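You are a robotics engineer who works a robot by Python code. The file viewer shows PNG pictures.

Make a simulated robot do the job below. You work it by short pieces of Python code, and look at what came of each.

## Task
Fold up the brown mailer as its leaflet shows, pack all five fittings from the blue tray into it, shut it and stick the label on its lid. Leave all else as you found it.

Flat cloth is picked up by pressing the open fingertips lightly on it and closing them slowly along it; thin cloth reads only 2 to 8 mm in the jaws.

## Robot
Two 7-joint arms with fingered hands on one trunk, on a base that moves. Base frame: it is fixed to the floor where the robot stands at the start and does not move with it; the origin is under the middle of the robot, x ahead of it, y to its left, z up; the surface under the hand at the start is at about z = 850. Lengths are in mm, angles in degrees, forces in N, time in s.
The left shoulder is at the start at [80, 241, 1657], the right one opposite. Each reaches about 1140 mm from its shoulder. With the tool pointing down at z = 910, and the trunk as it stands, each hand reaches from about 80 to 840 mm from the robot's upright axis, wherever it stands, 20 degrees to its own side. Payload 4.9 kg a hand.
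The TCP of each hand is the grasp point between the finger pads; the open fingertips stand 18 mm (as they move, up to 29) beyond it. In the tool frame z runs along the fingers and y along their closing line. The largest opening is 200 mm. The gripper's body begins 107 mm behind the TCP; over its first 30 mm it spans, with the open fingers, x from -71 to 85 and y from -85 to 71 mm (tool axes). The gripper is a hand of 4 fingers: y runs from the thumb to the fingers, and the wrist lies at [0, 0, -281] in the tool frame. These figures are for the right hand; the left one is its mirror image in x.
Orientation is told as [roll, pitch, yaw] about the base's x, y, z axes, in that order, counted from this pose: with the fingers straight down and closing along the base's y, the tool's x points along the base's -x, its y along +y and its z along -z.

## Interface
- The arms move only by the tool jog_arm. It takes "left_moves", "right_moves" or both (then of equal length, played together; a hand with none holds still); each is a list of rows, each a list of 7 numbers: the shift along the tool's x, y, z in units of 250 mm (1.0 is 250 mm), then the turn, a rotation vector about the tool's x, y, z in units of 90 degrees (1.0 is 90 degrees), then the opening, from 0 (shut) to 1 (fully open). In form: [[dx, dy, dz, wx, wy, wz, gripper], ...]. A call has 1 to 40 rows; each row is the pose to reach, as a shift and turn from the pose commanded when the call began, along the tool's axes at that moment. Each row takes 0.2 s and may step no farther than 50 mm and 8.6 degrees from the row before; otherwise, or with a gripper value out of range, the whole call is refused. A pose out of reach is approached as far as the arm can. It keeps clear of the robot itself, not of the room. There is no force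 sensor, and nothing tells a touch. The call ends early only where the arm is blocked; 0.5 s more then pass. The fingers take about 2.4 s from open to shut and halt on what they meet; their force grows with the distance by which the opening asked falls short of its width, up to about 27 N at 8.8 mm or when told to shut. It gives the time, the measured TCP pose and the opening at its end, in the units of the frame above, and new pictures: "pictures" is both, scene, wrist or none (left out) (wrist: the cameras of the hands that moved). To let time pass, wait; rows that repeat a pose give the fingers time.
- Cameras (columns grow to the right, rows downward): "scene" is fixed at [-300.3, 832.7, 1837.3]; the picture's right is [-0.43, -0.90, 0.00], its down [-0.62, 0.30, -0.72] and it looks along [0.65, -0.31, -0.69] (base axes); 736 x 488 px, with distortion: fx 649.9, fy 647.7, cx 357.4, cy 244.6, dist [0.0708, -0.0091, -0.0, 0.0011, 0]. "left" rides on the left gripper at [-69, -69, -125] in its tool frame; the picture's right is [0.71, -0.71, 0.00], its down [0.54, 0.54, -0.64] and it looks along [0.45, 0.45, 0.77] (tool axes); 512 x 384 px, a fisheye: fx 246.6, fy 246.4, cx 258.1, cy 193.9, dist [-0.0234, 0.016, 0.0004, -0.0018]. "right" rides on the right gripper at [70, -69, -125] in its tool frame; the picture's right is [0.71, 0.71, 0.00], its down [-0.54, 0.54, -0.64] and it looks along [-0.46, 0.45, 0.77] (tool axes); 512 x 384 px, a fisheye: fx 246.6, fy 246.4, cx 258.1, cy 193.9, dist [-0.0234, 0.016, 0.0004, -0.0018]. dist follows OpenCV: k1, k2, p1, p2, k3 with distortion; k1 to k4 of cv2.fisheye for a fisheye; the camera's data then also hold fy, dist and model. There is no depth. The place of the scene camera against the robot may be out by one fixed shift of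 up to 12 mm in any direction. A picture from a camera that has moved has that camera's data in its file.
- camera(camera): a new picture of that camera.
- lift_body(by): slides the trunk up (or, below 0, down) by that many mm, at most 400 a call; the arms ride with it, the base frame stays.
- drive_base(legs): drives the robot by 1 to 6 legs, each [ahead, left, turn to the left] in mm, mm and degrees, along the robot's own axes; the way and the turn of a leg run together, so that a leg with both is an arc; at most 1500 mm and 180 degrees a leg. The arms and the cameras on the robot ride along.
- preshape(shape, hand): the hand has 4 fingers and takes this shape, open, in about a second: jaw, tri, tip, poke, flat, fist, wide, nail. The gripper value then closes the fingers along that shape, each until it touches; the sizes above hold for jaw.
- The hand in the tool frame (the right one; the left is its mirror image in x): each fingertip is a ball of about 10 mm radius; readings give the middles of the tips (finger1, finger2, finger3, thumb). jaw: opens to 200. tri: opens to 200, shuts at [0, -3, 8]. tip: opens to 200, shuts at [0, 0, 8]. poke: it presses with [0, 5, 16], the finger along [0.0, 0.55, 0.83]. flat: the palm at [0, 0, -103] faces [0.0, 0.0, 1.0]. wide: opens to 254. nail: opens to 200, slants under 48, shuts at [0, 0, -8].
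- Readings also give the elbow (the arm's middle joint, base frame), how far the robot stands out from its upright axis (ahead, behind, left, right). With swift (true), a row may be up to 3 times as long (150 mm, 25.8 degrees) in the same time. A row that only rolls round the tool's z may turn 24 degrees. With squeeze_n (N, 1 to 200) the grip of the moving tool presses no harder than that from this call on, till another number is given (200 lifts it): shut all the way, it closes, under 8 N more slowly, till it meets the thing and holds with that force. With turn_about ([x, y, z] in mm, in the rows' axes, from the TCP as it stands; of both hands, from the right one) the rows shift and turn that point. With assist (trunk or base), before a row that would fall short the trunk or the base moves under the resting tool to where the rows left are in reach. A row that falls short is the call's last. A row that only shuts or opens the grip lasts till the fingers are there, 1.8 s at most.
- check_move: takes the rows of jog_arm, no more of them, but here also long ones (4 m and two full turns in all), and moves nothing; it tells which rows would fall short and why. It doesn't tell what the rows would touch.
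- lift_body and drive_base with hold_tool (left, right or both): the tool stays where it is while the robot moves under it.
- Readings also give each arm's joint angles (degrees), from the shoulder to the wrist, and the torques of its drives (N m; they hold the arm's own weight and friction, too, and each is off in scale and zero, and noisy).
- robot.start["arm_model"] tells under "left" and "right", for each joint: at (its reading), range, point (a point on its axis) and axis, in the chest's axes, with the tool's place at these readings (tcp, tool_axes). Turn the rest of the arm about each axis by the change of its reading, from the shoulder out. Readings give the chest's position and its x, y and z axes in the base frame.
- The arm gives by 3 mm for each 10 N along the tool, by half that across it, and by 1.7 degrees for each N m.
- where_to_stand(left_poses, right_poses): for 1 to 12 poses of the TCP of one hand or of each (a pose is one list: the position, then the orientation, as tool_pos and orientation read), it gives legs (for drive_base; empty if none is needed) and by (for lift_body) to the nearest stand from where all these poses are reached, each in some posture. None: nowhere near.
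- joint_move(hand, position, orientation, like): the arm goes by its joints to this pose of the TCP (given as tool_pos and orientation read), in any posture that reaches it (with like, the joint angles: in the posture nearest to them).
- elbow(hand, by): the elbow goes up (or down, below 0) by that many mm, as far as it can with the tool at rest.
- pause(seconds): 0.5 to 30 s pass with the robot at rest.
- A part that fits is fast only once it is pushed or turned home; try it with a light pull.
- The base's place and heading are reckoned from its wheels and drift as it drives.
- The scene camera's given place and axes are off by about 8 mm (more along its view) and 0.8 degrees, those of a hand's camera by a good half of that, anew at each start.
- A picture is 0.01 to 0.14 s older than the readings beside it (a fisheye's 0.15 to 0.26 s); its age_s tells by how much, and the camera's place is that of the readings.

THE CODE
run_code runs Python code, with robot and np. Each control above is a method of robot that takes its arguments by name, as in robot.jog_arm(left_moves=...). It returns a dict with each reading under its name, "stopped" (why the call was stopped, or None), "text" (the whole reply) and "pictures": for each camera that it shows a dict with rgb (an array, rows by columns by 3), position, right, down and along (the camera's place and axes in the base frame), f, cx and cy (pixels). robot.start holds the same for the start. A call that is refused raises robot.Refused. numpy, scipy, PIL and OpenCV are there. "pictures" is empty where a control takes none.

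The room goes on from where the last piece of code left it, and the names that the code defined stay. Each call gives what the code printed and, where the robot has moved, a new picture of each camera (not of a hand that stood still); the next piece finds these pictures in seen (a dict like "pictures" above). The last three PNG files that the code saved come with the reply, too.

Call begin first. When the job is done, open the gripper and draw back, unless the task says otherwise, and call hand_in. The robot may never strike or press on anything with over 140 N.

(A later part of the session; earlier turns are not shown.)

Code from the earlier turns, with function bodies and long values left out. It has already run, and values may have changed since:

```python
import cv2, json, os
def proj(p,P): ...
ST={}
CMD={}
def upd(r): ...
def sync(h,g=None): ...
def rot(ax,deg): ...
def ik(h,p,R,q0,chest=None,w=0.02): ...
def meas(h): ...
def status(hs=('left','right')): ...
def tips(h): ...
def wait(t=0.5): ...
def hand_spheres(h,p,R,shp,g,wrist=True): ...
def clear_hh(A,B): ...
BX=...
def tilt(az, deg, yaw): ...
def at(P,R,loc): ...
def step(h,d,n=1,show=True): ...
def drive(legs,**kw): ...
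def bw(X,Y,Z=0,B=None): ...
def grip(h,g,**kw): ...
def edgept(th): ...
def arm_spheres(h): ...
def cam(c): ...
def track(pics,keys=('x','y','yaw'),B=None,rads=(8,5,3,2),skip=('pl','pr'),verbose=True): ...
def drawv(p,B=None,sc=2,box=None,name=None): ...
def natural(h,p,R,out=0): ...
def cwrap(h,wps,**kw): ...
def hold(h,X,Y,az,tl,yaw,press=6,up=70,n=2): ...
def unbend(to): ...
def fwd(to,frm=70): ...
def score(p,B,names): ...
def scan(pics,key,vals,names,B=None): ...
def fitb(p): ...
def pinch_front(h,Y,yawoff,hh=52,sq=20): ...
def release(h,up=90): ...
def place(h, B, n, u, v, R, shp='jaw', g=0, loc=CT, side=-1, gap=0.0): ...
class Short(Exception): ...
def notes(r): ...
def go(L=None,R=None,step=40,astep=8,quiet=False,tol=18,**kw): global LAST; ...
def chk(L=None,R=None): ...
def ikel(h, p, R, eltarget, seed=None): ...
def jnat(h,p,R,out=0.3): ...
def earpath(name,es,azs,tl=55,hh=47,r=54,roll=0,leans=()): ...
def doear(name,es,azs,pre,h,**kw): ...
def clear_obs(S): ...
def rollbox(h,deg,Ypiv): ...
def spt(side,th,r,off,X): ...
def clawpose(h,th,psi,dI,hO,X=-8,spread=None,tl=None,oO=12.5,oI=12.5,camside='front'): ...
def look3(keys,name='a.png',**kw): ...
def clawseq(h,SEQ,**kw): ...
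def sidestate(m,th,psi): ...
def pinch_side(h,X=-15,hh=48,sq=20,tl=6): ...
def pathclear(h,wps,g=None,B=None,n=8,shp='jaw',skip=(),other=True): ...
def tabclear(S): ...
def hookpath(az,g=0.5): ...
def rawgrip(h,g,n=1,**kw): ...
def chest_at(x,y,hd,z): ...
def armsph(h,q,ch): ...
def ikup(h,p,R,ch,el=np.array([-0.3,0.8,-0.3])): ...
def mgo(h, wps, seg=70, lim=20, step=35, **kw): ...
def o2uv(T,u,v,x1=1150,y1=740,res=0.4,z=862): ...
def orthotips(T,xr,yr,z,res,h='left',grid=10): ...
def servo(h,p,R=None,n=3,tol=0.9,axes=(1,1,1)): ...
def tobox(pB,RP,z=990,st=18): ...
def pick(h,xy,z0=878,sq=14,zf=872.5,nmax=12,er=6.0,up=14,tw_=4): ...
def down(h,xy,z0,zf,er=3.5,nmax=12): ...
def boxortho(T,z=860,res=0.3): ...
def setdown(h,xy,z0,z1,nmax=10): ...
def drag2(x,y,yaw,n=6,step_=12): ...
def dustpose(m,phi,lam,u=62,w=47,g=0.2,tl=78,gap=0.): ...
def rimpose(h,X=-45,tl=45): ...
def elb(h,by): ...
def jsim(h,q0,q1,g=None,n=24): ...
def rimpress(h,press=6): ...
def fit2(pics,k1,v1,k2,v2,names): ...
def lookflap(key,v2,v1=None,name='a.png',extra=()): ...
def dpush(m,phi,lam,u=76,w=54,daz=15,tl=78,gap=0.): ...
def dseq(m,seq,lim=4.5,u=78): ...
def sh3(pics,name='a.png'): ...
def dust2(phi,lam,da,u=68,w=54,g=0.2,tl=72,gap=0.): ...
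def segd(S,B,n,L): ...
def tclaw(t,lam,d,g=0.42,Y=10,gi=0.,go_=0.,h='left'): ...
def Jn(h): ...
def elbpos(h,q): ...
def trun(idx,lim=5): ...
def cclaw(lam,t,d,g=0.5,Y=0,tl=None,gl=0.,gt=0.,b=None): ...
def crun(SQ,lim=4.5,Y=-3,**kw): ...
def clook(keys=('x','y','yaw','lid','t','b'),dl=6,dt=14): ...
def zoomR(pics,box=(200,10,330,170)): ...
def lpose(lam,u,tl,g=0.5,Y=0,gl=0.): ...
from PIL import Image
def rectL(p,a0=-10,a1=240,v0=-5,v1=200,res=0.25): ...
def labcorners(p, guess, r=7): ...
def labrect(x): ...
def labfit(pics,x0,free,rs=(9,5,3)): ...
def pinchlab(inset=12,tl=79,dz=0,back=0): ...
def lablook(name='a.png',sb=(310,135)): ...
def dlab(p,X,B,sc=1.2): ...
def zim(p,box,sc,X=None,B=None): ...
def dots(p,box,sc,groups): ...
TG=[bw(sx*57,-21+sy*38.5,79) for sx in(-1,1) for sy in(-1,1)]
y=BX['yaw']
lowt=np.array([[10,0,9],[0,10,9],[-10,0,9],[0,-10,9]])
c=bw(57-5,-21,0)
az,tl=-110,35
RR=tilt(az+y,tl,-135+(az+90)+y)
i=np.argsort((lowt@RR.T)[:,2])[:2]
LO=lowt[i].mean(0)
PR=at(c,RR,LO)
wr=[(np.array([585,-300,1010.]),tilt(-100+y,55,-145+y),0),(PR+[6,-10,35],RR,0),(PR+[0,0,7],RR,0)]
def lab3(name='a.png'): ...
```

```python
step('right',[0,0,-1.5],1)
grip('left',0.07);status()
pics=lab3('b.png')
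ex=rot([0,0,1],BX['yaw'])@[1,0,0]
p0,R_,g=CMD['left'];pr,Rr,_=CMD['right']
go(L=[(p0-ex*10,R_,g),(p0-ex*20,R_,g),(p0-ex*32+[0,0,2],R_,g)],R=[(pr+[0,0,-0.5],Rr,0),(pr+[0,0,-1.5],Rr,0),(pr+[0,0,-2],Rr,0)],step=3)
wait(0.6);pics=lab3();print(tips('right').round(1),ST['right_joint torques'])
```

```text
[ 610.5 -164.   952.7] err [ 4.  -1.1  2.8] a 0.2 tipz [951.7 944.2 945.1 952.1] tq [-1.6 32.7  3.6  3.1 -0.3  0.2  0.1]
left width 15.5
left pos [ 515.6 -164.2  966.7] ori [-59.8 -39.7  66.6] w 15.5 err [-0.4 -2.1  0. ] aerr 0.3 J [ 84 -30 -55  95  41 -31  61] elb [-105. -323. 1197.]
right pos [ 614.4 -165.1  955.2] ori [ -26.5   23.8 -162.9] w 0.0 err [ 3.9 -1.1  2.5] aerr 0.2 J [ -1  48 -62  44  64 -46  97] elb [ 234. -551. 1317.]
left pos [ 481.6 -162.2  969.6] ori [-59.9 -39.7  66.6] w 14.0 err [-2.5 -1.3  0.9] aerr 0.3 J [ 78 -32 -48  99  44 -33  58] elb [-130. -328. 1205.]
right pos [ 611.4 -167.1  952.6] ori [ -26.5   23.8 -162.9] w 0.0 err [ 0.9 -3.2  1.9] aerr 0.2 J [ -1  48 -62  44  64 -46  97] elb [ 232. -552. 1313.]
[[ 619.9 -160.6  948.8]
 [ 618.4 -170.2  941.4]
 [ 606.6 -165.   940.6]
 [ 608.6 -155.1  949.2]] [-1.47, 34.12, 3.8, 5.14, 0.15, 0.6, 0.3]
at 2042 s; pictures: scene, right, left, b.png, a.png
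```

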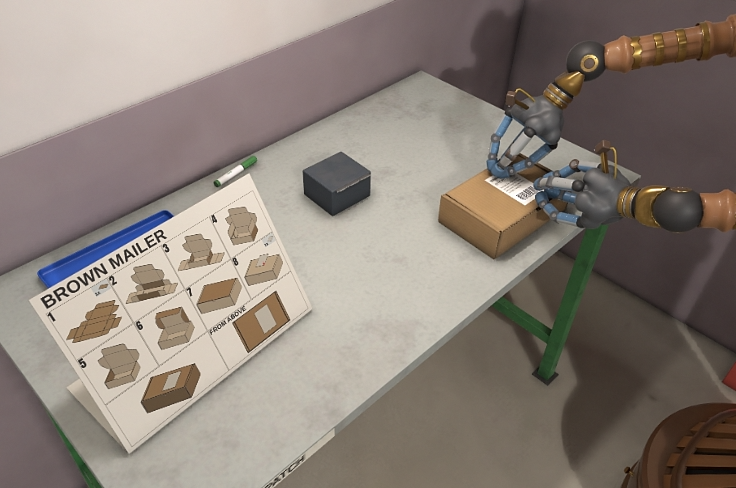

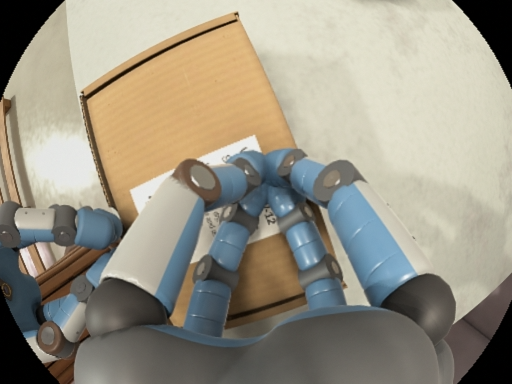

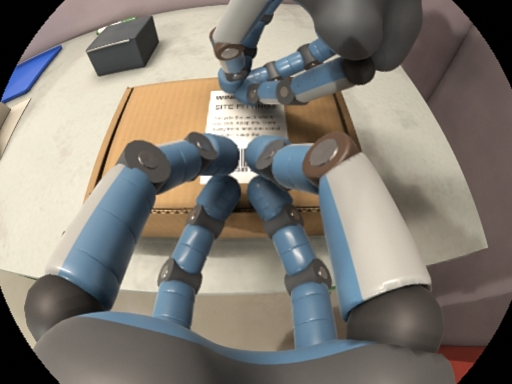

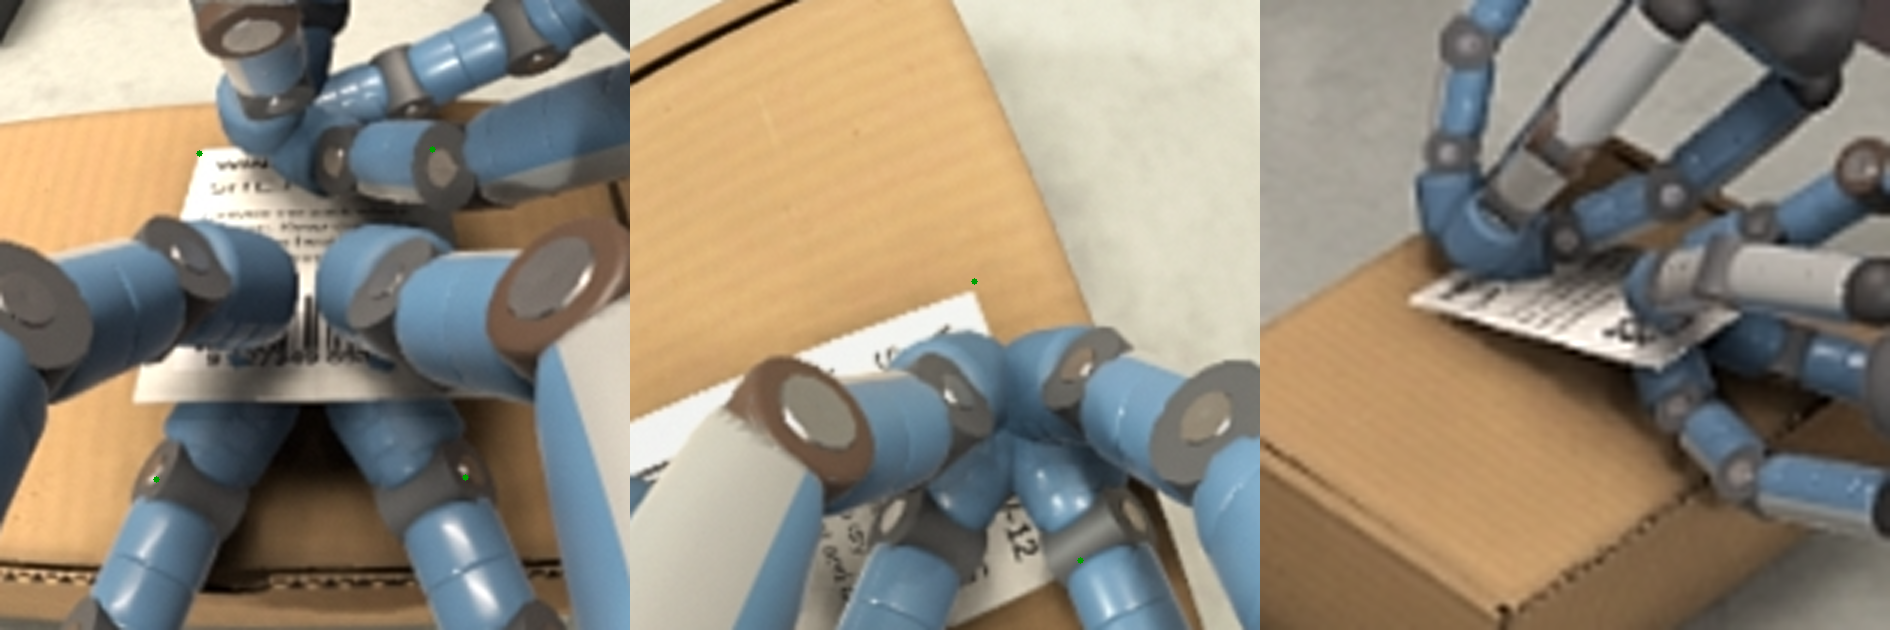

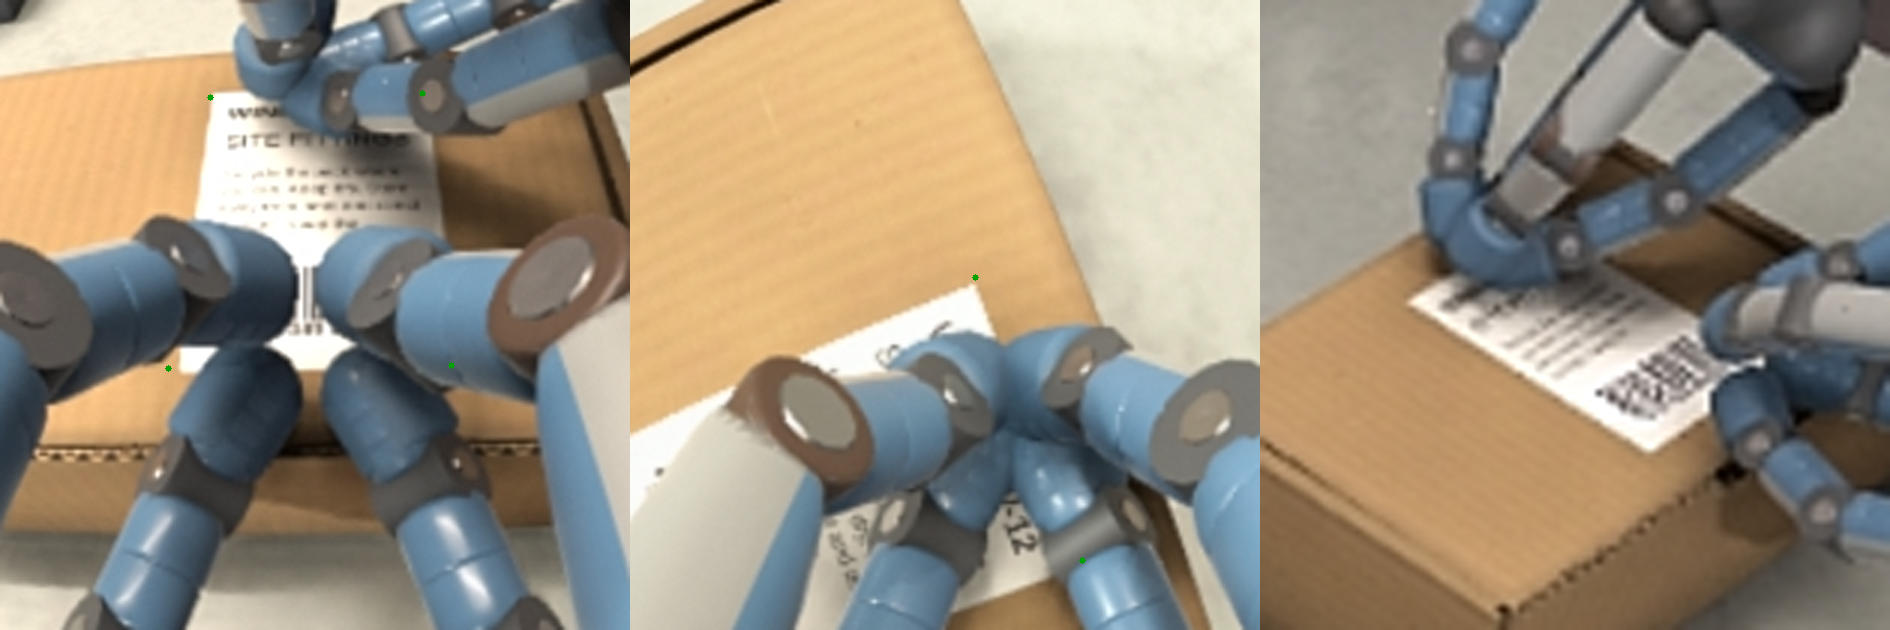

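```python
step('right',[0,0,-1.5],3);wait(1)
p0,R_,g=CMD['left']
go(L=[(p0-ex*30+[0,0,15],R_,g),(p0-ex*55+[0,40,45],R_,0.6)],step=15)
step('right',[0,0,4],4,False)
def presslab(X,Y,over=5.5,hold=1.0):
    c=bw(X,Y,0);zl=930.5+X*0.012;c[2]=zl+10;P=at(c,RR,LO)
    go(R=[(P+[0,0,10],RR,0)],step=15,quiet=True);go(R=[(P+[0,0,2],RR,0),(P+[0,0,-over],RR,0)],step=2.5,quiet=True);wait(hold)
    e=meas('right')[0]-CMD['right'][0];T=tips('right');lo=T[np.argsort(T[:,2])[:2]].mean(0)
    print((X,Y),'err',e.round(1),'tip',(rot([0,0,1],-BX['yaw'])@(lo-bw(0,0,0))).round(1),'tq',ST['right_joint torques'][1:4])
    go(R=[(P+[0,0,2],RR,0),(P+[0,0,10],RR,0)],step=4,quiet=True)
presslab(0,-22,hold=1.5)
pics=lab3()
```

```text
[ 610.5 -164.   949.2] err [ 1.  -3.1  3.2] a 0.2 tipz [948.6 941.2 942.3 949. ] tq [-2.1 32.6  4.   3.9  0.1  0.6  0.2]
[ 610.5 -164.   947.7] err [ 1.2 -3.2  4.4] a 0.2 tipz [948.3 940.9 942.  948.7] tq [-1.9 29.9  2.9  3.4 -0.4  0.3  0.2]
[ 610.5 -164.   946.2] err [ 1.9 -2.8  5.1] a 0.2 tipz [947.5 940.1 941.2 947.9] tq [-1.  28.6  2.9  2.1 -0.6  0.4  0.2]
left pos [ 429.9 -121.2 1014. ] ori [-59.9 -39.8  66.6] w 86.9 err [ 0.8 -2.2  0.3] aerr 0.3 J [ 73 -35 -38 111  43 -42  60] elb [-158. -346. 1217.]
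(0, -22) err [ 2.6 -1.3  4.2] tip [  3.6 -22.6  87.9] tq [28.48, 3.37, 3.49]
at 2055 s; pictures: scene, right, left, a.png
```

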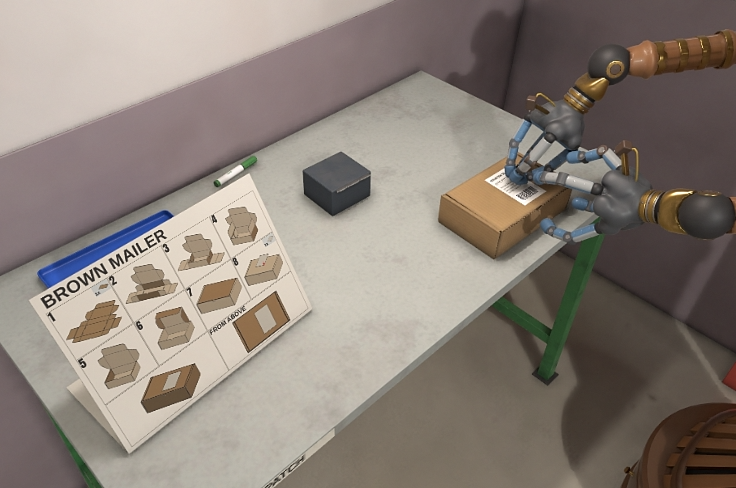

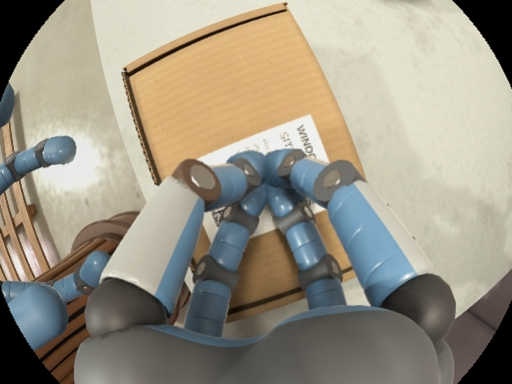

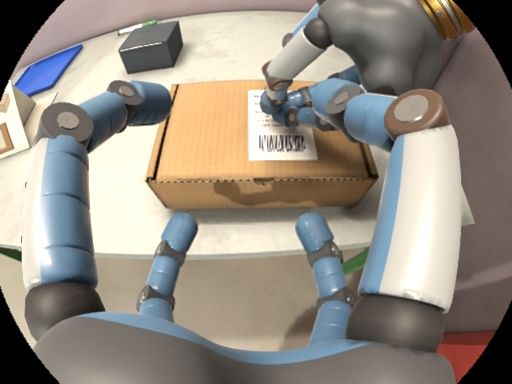

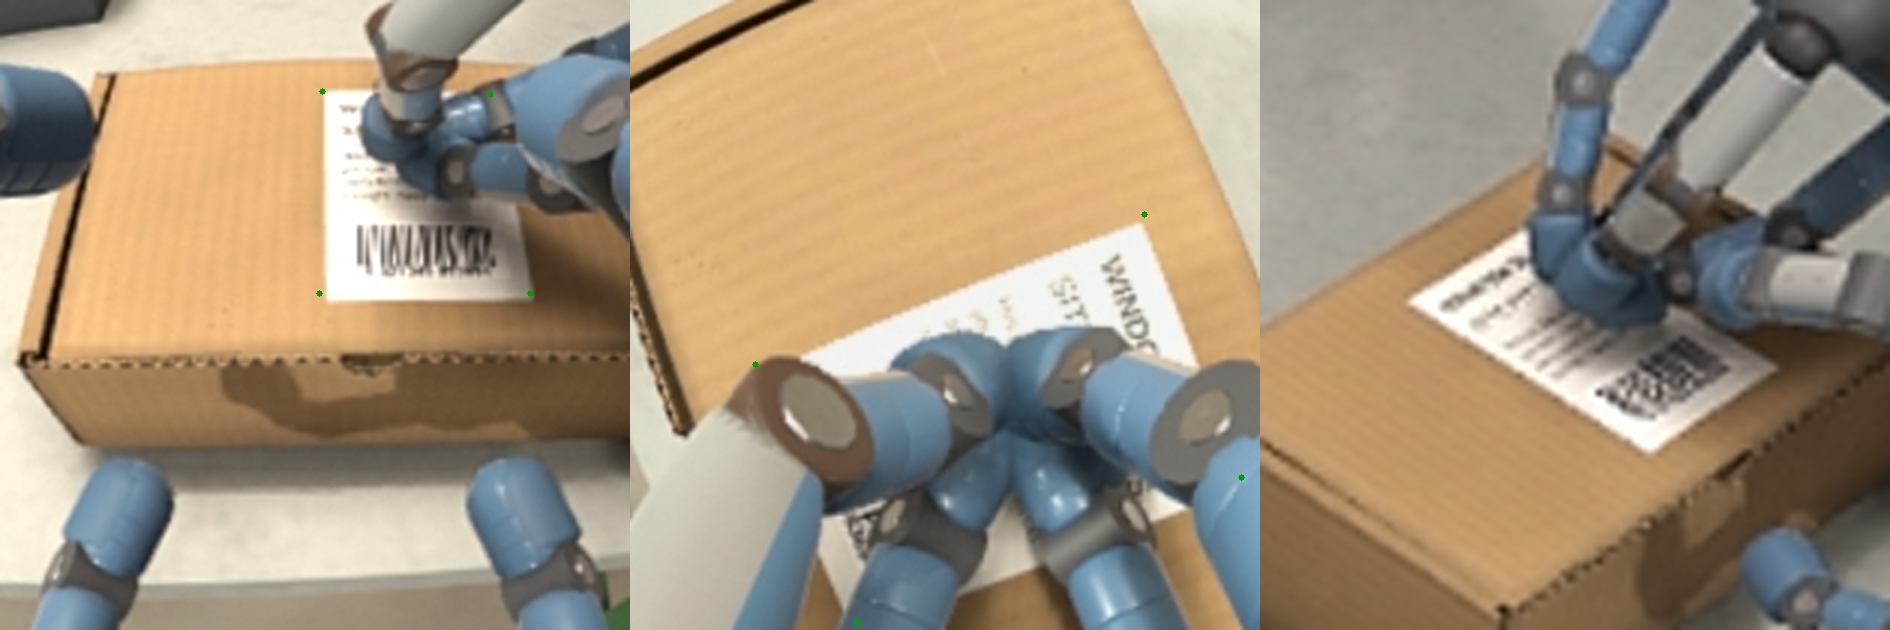

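```python
mgo('left',[(np.array([430,0,1040.]),tilt(150,60,15),0.8)],seg=60,lim=15,step=25)
print(round(clear_hh(hand_spheres('right',at(bw(-45,3,90),RR,LO),RR,'jaw',0),arm_spheres('left'))))
for X,Y in[(-22,-22),(-45,-22),(-45,4),(-2,4),(42,4),(42,-48),(-2,-48),(-45,-48),(20,-22)]: presslab(X,Y)
pics=[cam('left'),cam('right'),cam('scene')]
Image.fromarray(np.hstack([cv2.resize(pics[0]['rgb'],None,fx=1.64,fy=1.6407)[:630],dots(pics[2],(430,130,587,287),4,[])[:630].repeat(1,0) if False else cv2.resize(pics[2]['rgb'][130:287,430:587],(630,630),interpolation=cv2.INTER_CUBIC)])).save('a.png')
```

```text
left pos [ 4.3220e+02 -9.0000e-01  1.0385e+03] ori [-50.7 -37.7  33.9] w 156.8 err [ 2.2 -0.9 -1.5] aerr 0.5 J [ 73  -7 -35 106  52 -78  64] elb [-105. -143. 1149.]
min clearance 334
65
(-22, -22) err [ 0.1 -1.9  4.7] tip [-20.4 -23.5  88.3] tq [27.83, 4.9, 4.49]
(-45, -22) err [ 1.8 -1.8  4.4] tip [-41.9 -23.2  87.5] tq [26.31, 4.54, 4.11]
(-45, 4) err [ 2.4 -2.   3.5] tip [-41.1   2.9  86.9] tq [27.48, 5.19, 4.1]
(-2, 4) err [ 1.6 -2.8  5. ] tip [ 1.1  1.5 89.2] tq [29.62, 4.14, 4.71]
(42, 4) err [ 2.9 -2.7  5.1] tip [46.7  1.5 89.3] tq [31.03, 3.02, 2.52]
(42, -48) err [ 1.6 -3.5  5.2] tip [ 45.  -51.1  89.4] tq [31.21, 3.87, 3.52]
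(-2, -48) err [ 1.7 -2.4  3.7] tip [  1.  -50.1  87.5] tq [28.08, 4.34, 3.07]
(-45, -48) err [ 2.3 -3.2  3.2] tip [-41.4 -50.9  86.8] tq [25.84, 4.79, 4.38]
(20, -22) err [ 2.5 -2.3  4. ] tip [ 24.1 -23.9  88.2] tq [29.12, 3.09, 2.86]
at 2103 s; pictures: scene, right, left, a.png
```

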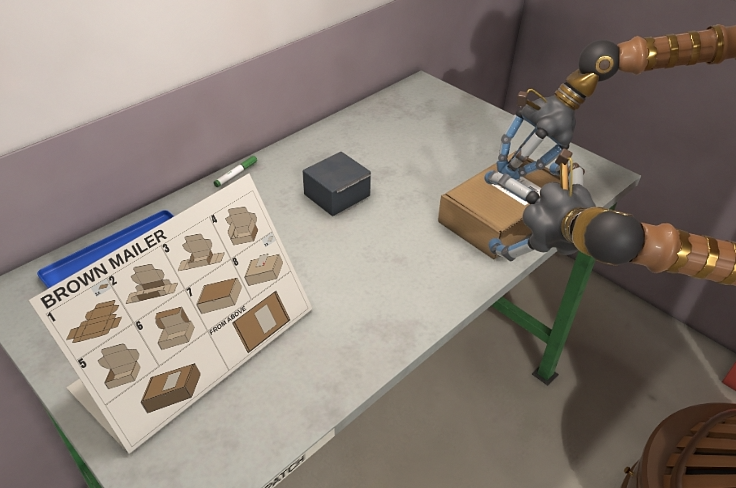

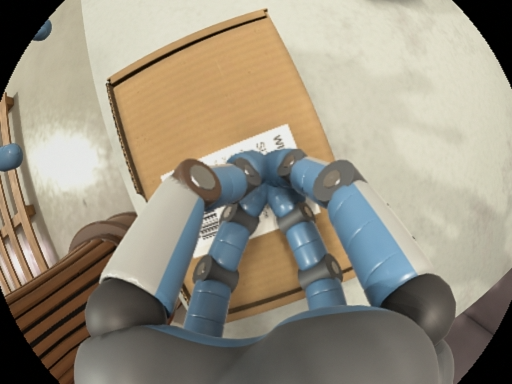

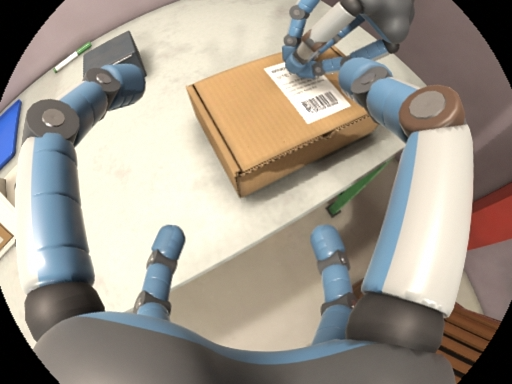

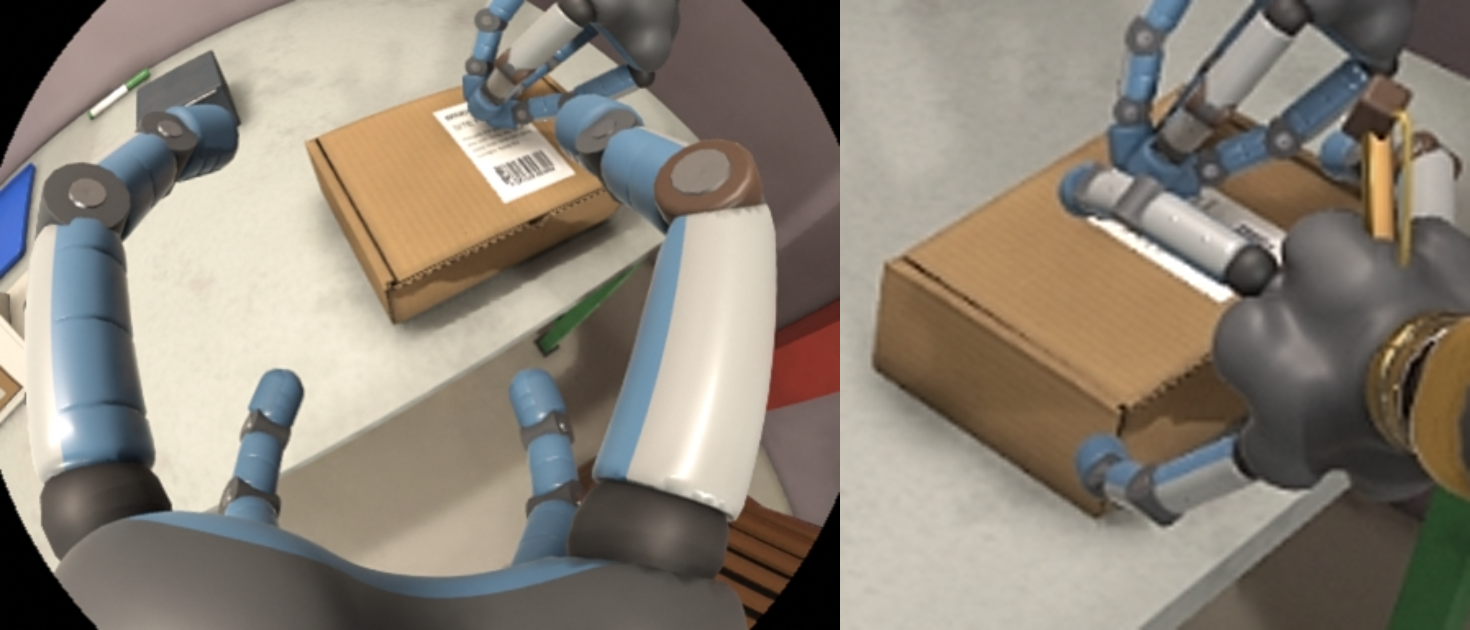

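```python
step('right',[0,0,25],1)
Pv=bw(-5,-70,150);Rv=tilt(-92,42,-137)
mgo('right',[(Pv,Rv,0.9)],seg=60,lim=15,step=20);grip('right',0.9);wait(0.5)
def lidortho(p,res=0.3):
    Xs=np.arange(105,-105,-res);Ys=np.arange(150,-150,-res);X,Y=np.meshgrid(Xs,Ys,indexing='ij')
    P=np.stack([X,Y,np.full_like(X,78.7)],-1).reshape(-1,3)@rot([0,0,1],BX['yaw']).T+[BX['x'],BX['y'],BX['z']]
    uv=np.array(proj(p,P)).reshape(*X.shape,-1)[...,:2].astype(np.float32);return cv2.remap(p['rgb'],uv[...,0],uv[...,1],cv2.INTER_CUBIC)
def labmeas(im,res=0.3):
    hsv=cv2.cvtColor(im,cv2.COLOR_RGB2HSV);m=((hsv[...,1]<60)&(hsv[...,2]>120)).astype(np.uint8);m[:110]=0;m[-110:]=0;m[:,:380]=0;m[:,-230:]=0
    m=cv2.morphologyEx(m,cv2.MORPH_CLOSE,np.ones((15,15),np.uint8));c=max(cv2.findContours(m,cv2.RETR_EXTERNAL,cv2.CHAIN_APPROX_NONE)[0],key=cv2.contourArea)
    (u,v),(w,h),a=cv2.minAreaRect(c);print('label centre X,Y',round(105-v*res,1),round(150-u*res,1),'size',round(w*res,1),round(h*res,1),'angle',round(a,1))
pr_=cam('right');im=lidortho(pr_);labmeas(im);Image.fromarray(im).save('a.png')
```

```text
[ 583.2 -165.1  987.2] err [-0.1 -4.   1.2] a 0.3 tipz [985.1 977.2 977.4 985. ] tq [-1.1 34.3  7.5  6.1  0.1  1.3  0.3]
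right pos [ 556.9 -214.5 1001.9] ori [ -32.7   28.5 -145.6] w 44.8 err [ 0.6 -1.7  0.4] aerr 0.3 J [ 14  44 -65  60  76 -59  73] elb [ 210. -638. 1289.]
min clearance 321
right width 180.3
label centre X,Y -1.1 -23.3 size 114.5 77.2 angle 89.4
at 2107 s; pictures: scene, right, a.png
```

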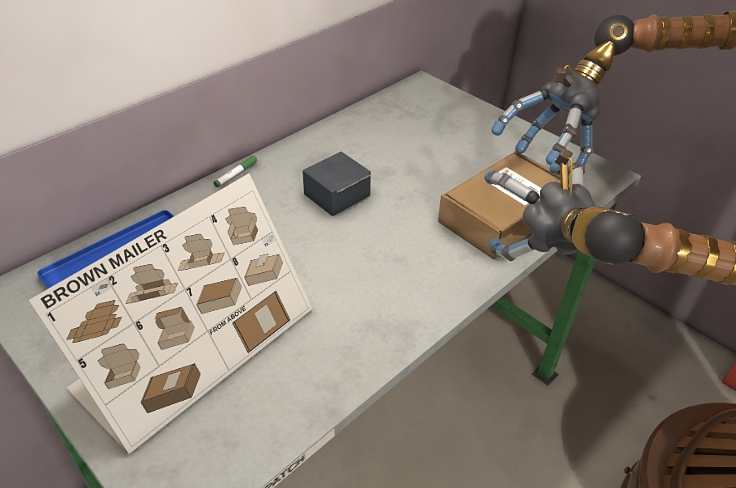

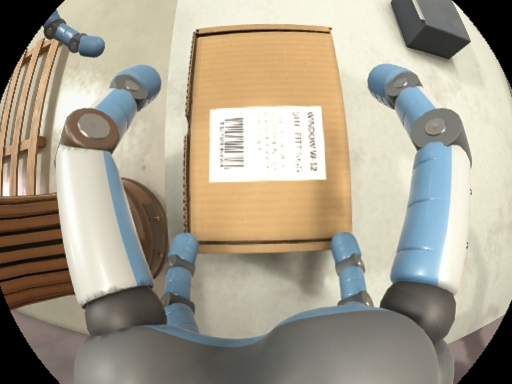

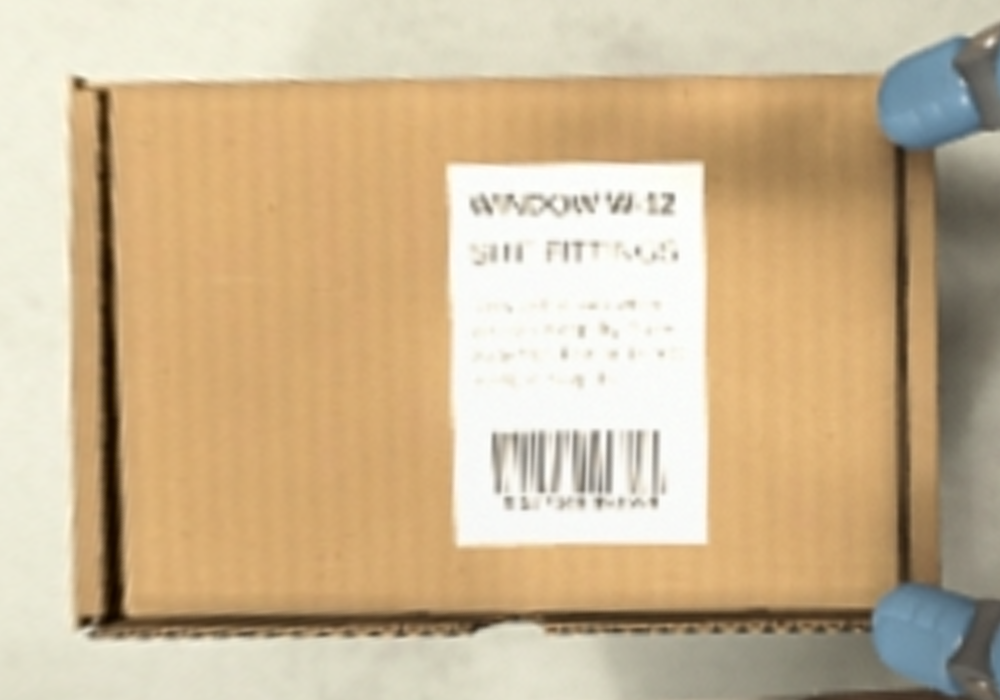

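```python
grip('right',0)
def lp(X,Y,dz):
    c=bw(X,Y,0);c[2]=930.5+X*0.012+10+dz;return at(c,RR,LO)
go(R=[(lp(-5,-23,25),RR,0)],step=15);go(R=[(lp(-5,-23,3),RR,0),(lp(-5,-23,-4),RR,0)],step=2.5)
go(R=[(lp(10,-23,-4),RR,0)],step=2);print(tips('right').round(1))
go(R=[(lp(10,-23,3),RR,0),(lp(10,-23,25),RR,0)],step=5,quiet=True)
mgo('right',[(Pv,Rv,0.9)],seg=60,lim=15,step=20);grip('right',0.9);wait(0.5)
pr_=cam('right');im=lidortho(pr_);labmeas(im);Image.fromarray(im).save('a.png')
```

```text
right width 0.0
right pos [ 559.1 -166.4  978.7] ori [ -26.4   23.7 -162.6] w 0.0 err [ 1.  -1.2  1.8] aerr 0.3 J [  9  43 -69  64  54 -52 110] elb [ 206. -607. 1282.]
right pos [ 559.4 -167.1  951.1] ori [ -26.5   24.  -162.6] w 0.0 err [ 1.3 -1.9  3.2] aerr 0.2 J [  8  43 -69  60  56 -48 108] elb [ 204. -597. 1282.]
right pos [ 573.6 -167.9  953.4] ori [ -26.7   23.7 -162.7] w 0.0 err [ 0.5 -2.1  5.4] aerr 0.4 J [  6  44 -67  56  58 -48 105] elb [ 212. -586. 1286.]
[[ 585.1 -160.3  948.7]
 [ 579.7 -172.1  942.8]
 [ 567.3 -166.4  941.4]
 [ 572.4 -157.6  949. ]]
right pos [ 557.1 -215.2 1001.5] ori [ -32.2   28.5 -145.5] w 35.0 err [ 0.9 -2.4 -0. ] aerr 0.4 J [ 15  44 -66  60  76 -58  74] elb [ 209. -643. 1288.]
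min clearance 324
right width 180.1
label centre X,Y -2.6 -23.6 size 115.2 77.3 angle 89.2
at 2125 s; pictures: scene, a.png
```

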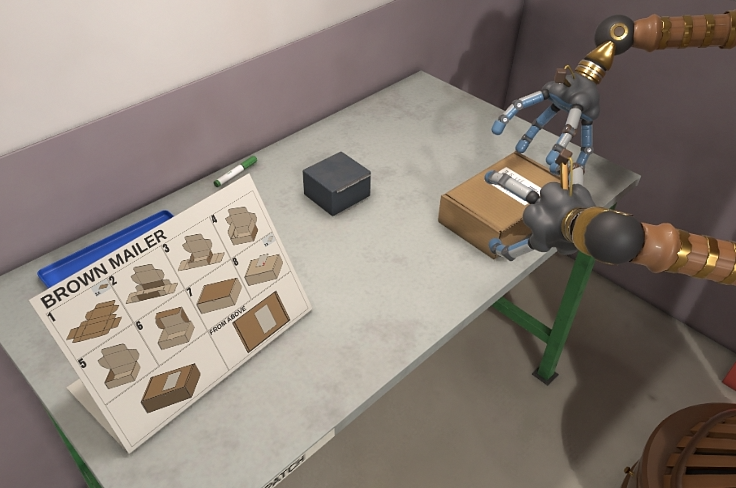

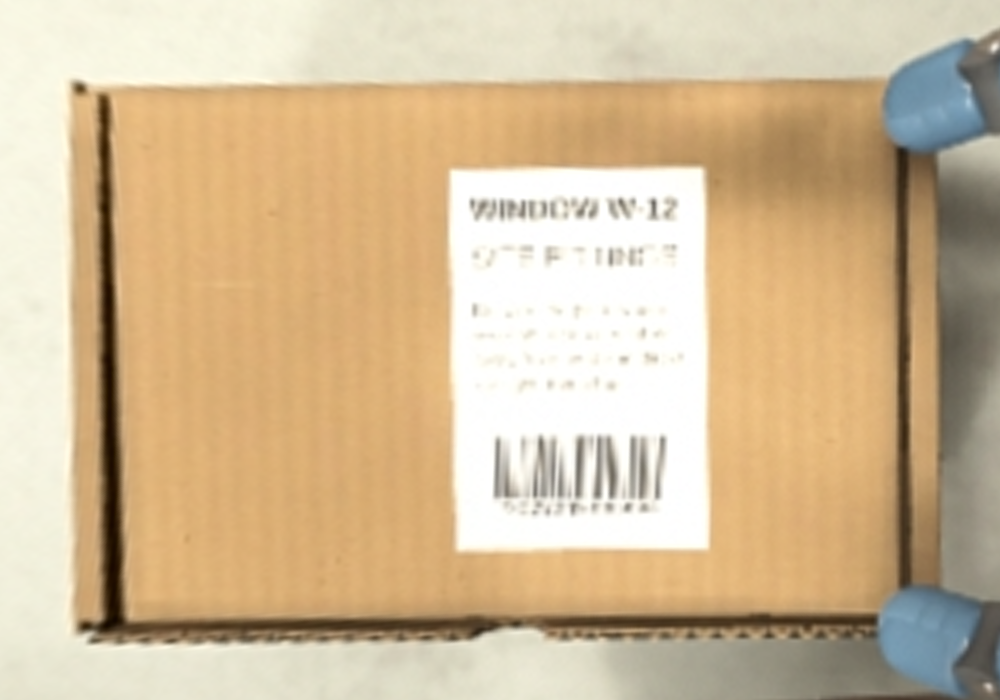

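```python
mgo('right',[(np.array([500,-330,1080.]),tilt(-100,45,-140),0.9),(np.array([340,-480,1100.]),tilt(-110,45,-140),1.0)],seg=80,lim=15,step=30)
mgo('left',[(np.array([330,60,1090.]),tilt(140,50,5),1.0)],seg=80,lim=15,step=30)
grip('left',1.0,squeeze_n=200);grip('right',1.0)
s1=cam('scene');wait(25);s2=cam('scene')
s0=robot.start['pictures']['scene']['rgb']
print('change on box over 25 s',np.abs(s1['rgb'][145:262,432:580].astype(float)-s2['rgb'][145:262,432:580]).mean().round(2),'on empty table',np.abs(s1['rgb'][260:330,330:420].astype(float)-s2['rgb'][260:330,330:420]).mean().round(2))
Image.fromarray(np.hstack([s0,s2['rgb']])).save('a.png')
Image.fromarray(cv2.resize(s2['rgb'][140:270,425:590],None,fx=6,fy=6,interpolation=cv2.INTER_CUBIC)).save('z.png');status()
```

```text
NOTE {'stopped in row 3 (right hand)': 'the arm was blocked; the commanded pose is now the measured one'}
right pos [ 340.1 -480.9 1100.4] ori [ -26.1   38.1 -149.2] w 199.9 err [0. 0. 0.] aerr 0.0 J [ 100   30 -110  122   61  -76   76] elb [-110. -813. 1203.]
Traceback (most recent call last):
  File "code276", line 1, in <module>
    mgo('right',[(np.array([500,-330,1080.]),tilt(-100,45,-140),0.9),(np.array([340,-480,1100.]),tilt(-110,45,-140),1.0)],seg=80,lim=15,step=30)
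    ~~~^^^^^^^^^^^^^^^^^^^^^^^^^^^^^^^^^^^^^^^^^^^^^^^^^^^^^^^^^^^^^^^^^^^^^^^^^^^^^^^^^^^^^^^^^^^^^^^^^^^^^^^^^^^^^^^^^^^^^^^^^^^^^^^^^^^^^^^^^
  File "code128", line 10, in mgo
    cwrap(h,[(p0+(p1-p0)*t,R0@Ro.from_rotvec(rv*t).as_matrix(),g1)],quiet=True,step=step,**kw)
    ~~~~~^^^^^^^^^^^^^^^^^^^^^^^^^^^^^^^^^^^^^^^^^^^^^^^^^^^^^^^^^^^^^^^^^^^^^^^^^^^^^^^^^^^^^
  File "code61", line 2, in cwrap
    def cwrap(h,wps,**kw): return go(**{h[0].upper():wps},**kw)
                                  ~~^^^^^^^^^^^^^^^^^^^^^^^^^^^
  File "code68", line 20, in go
    status(hs);raise Short(str(r['stopped']))
               ^^^^^^^^^^^^^^^^^^^^^^^^^^^^^^
Short: stopped in row 3 (right hand): the arm was blocked; the commanded pose is now the measured one
at 2131 s; pictures: scene, right
```

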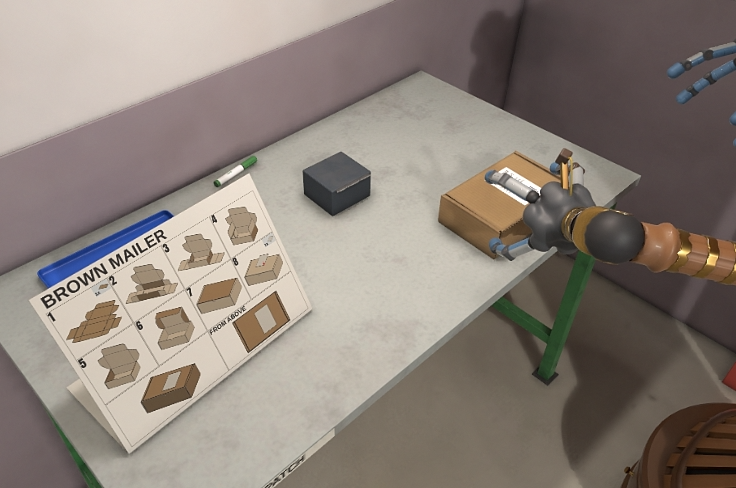

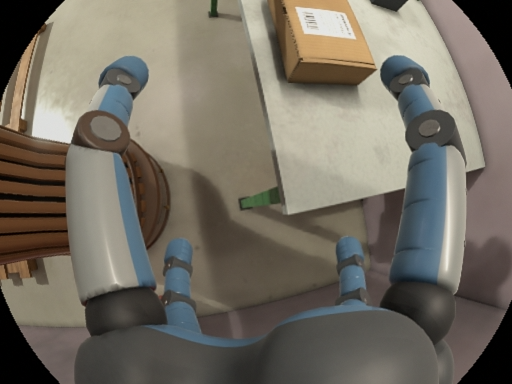

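```python
print(LAST['text'][:300]);print('torques before',ST['right_joint torques'])
drive([[0,150,0]]);print('torques after',ST['right_joint torques']);status()
```

```text
clock: 2131.4
left_tool_pos: [416.7, 135.0, 1038.7]
left_orientation: [-50.7, -37.7, 52.3]
left_gripper_width: 156.8
left_shape: jaw
left_fingertips: [[-89.4, 0.1, 7.6], [0.4, 88.4, 8.0], [90.5, 0.0, 8.5], [0.1, -88.9, 8.1]]
left_joint angles: [72.5, -6.8, -34.7, 105.6, 52.1, -77.3, 64.5]
left_joint
torques before [-0.4, 10.15, 5.78, 8.27, 0.8, 1.14, 0.16]
None
base [-196. -212.    0.] 0.8
torques after [-1.43, 8.86, 4.24, 8.37, 0.69, 1.14, 0.27]
left pos [ 430.6  144.1 1039.7] ori [-50.7 -37.7  33.9] w 156.8 err [0. 0. 0.] aerr 0.0 J [ 72  -7 -35 106  52 -77  64] elb [-105.    7. 1149.]
right pos [ 337.9 -334.1 1101. ] ori [ -26.1   37.9 -149.2] w 199.9 err [0. 0. 0.] aerr 0.0 J [ 100   30 -110  122   61  -76   76] elb [-107. -666. 1206.]
at 2134 s; pictures: scene, right, left
```

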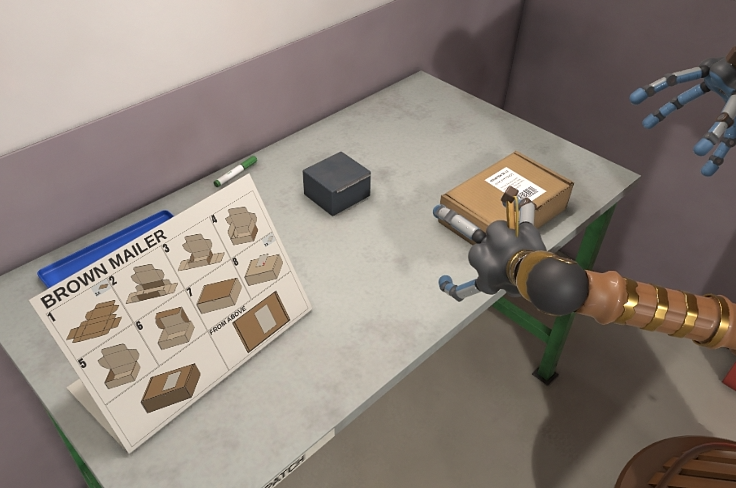

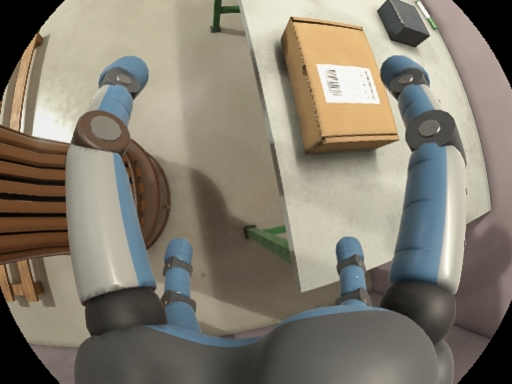

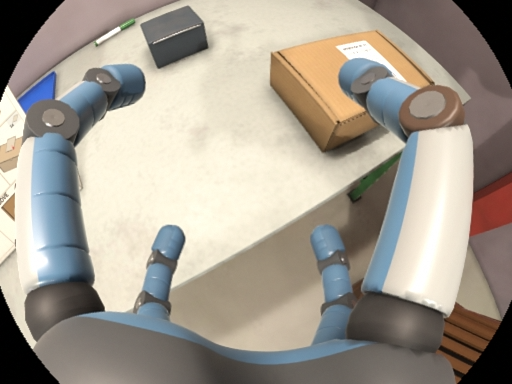

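```python
r=upd(robot.lift_body(by=120));print(r['stopped'])
for h in CMD: sync(h)
grip('left',1.0,squeeze_n=200)
s1=cam('scene');wait(25);s2=cam('scene')
s0=robot.start['pictures']['scene']['rgb']
print('change on box over 25 s',np.abs(s1['rgb'][150:215,470:580].astype(float)-s2['rgb'][150:215,470:580]).mean().round(2),'on empty table',np.abs(s1['rgb'][260:330,330:400].astype(float)-s2['rgb'][260:330,330:400]).mean().round(2))
Image.fromarray(np.hstack([s0,s2['rgb']])).save('a.png')
pr_=cam('right');pl_=cam('left')
Image.fromarray(np.hstack([cv2.resize(s2['rgb'][140:270,425:590],None,fx=5,fy=5,interpolation=cv2.INTER_CUBIC),cv2.resize(pr_['rgb'][20:200,240:420],(650,650),interpolation=cv2.INTER_CUBIC)])).save('z.png');status()
```

```text
None
left width 199.2
change on box over 25 s 2.03 on empty table 0.82
left pos [ 431.   148.1 1159.2] ori [-50.7 -37.7  33.9] w 199.2 err [-0.4  2.8  1.5] aerr 0.0 J [ 73  -7 -35 106  52 -78  64] elb [-105.    7. 1269.]
right pos [ 337.7 -334.1 1222.7] ori [ -26.2   38.  -149.2] w 199.9 err [-0.9  0.5  2.3] aerr 0.1 J [ 100   30 -110  123   61  -76   76] elb [-108. -669. 1323.]
at 2163 s; pictures: scene, right, left, a.png, z.png
```

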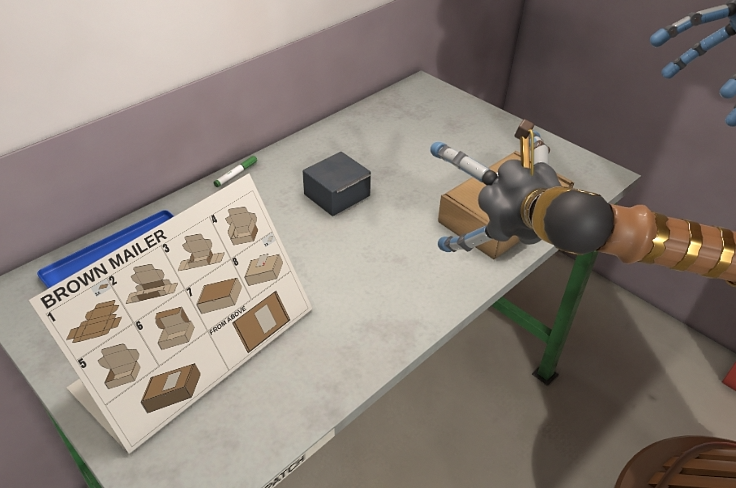

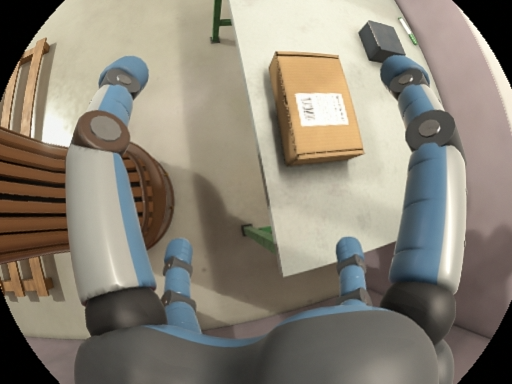

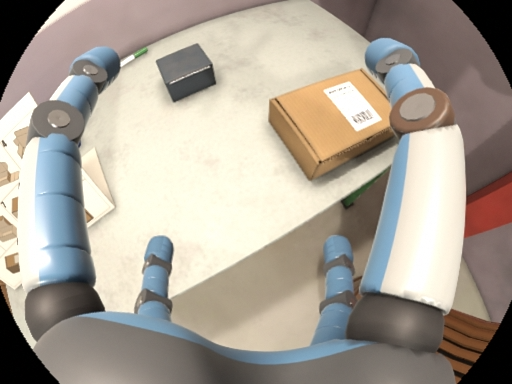

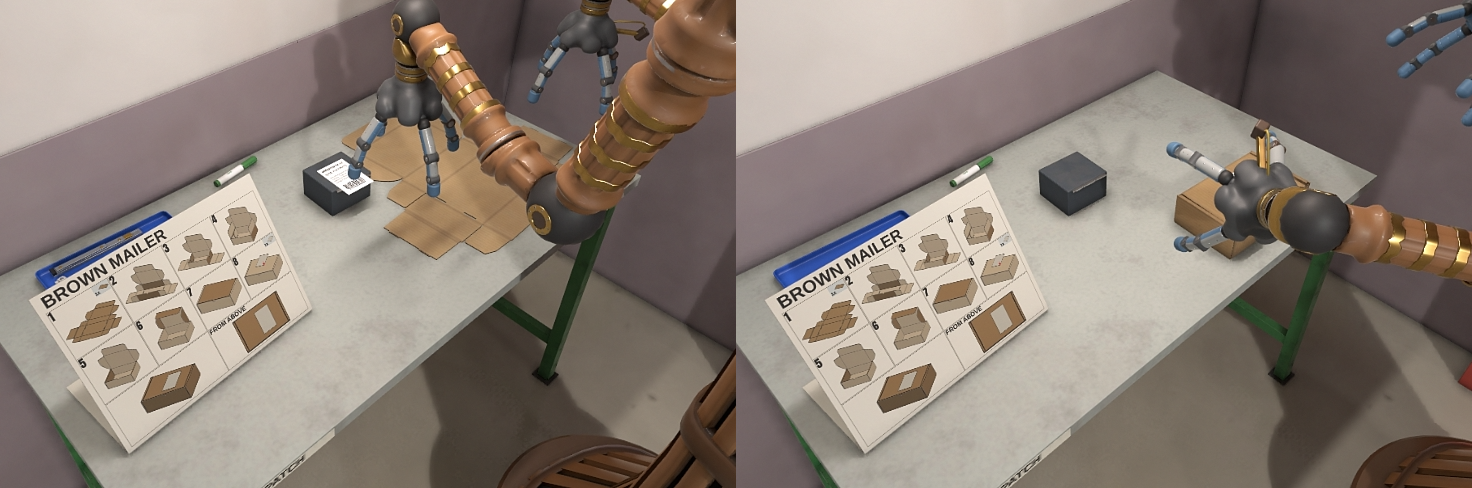

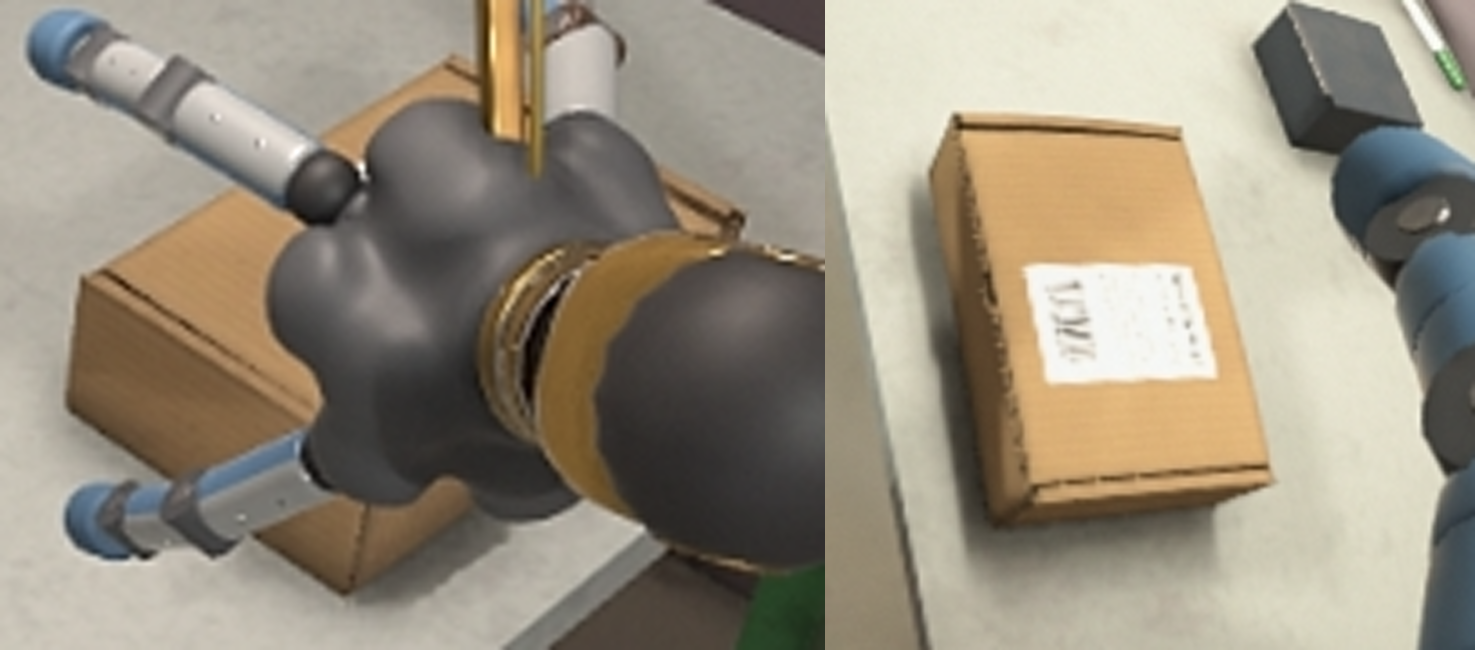

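Request:
hand_in()

```text
Handed in.
```

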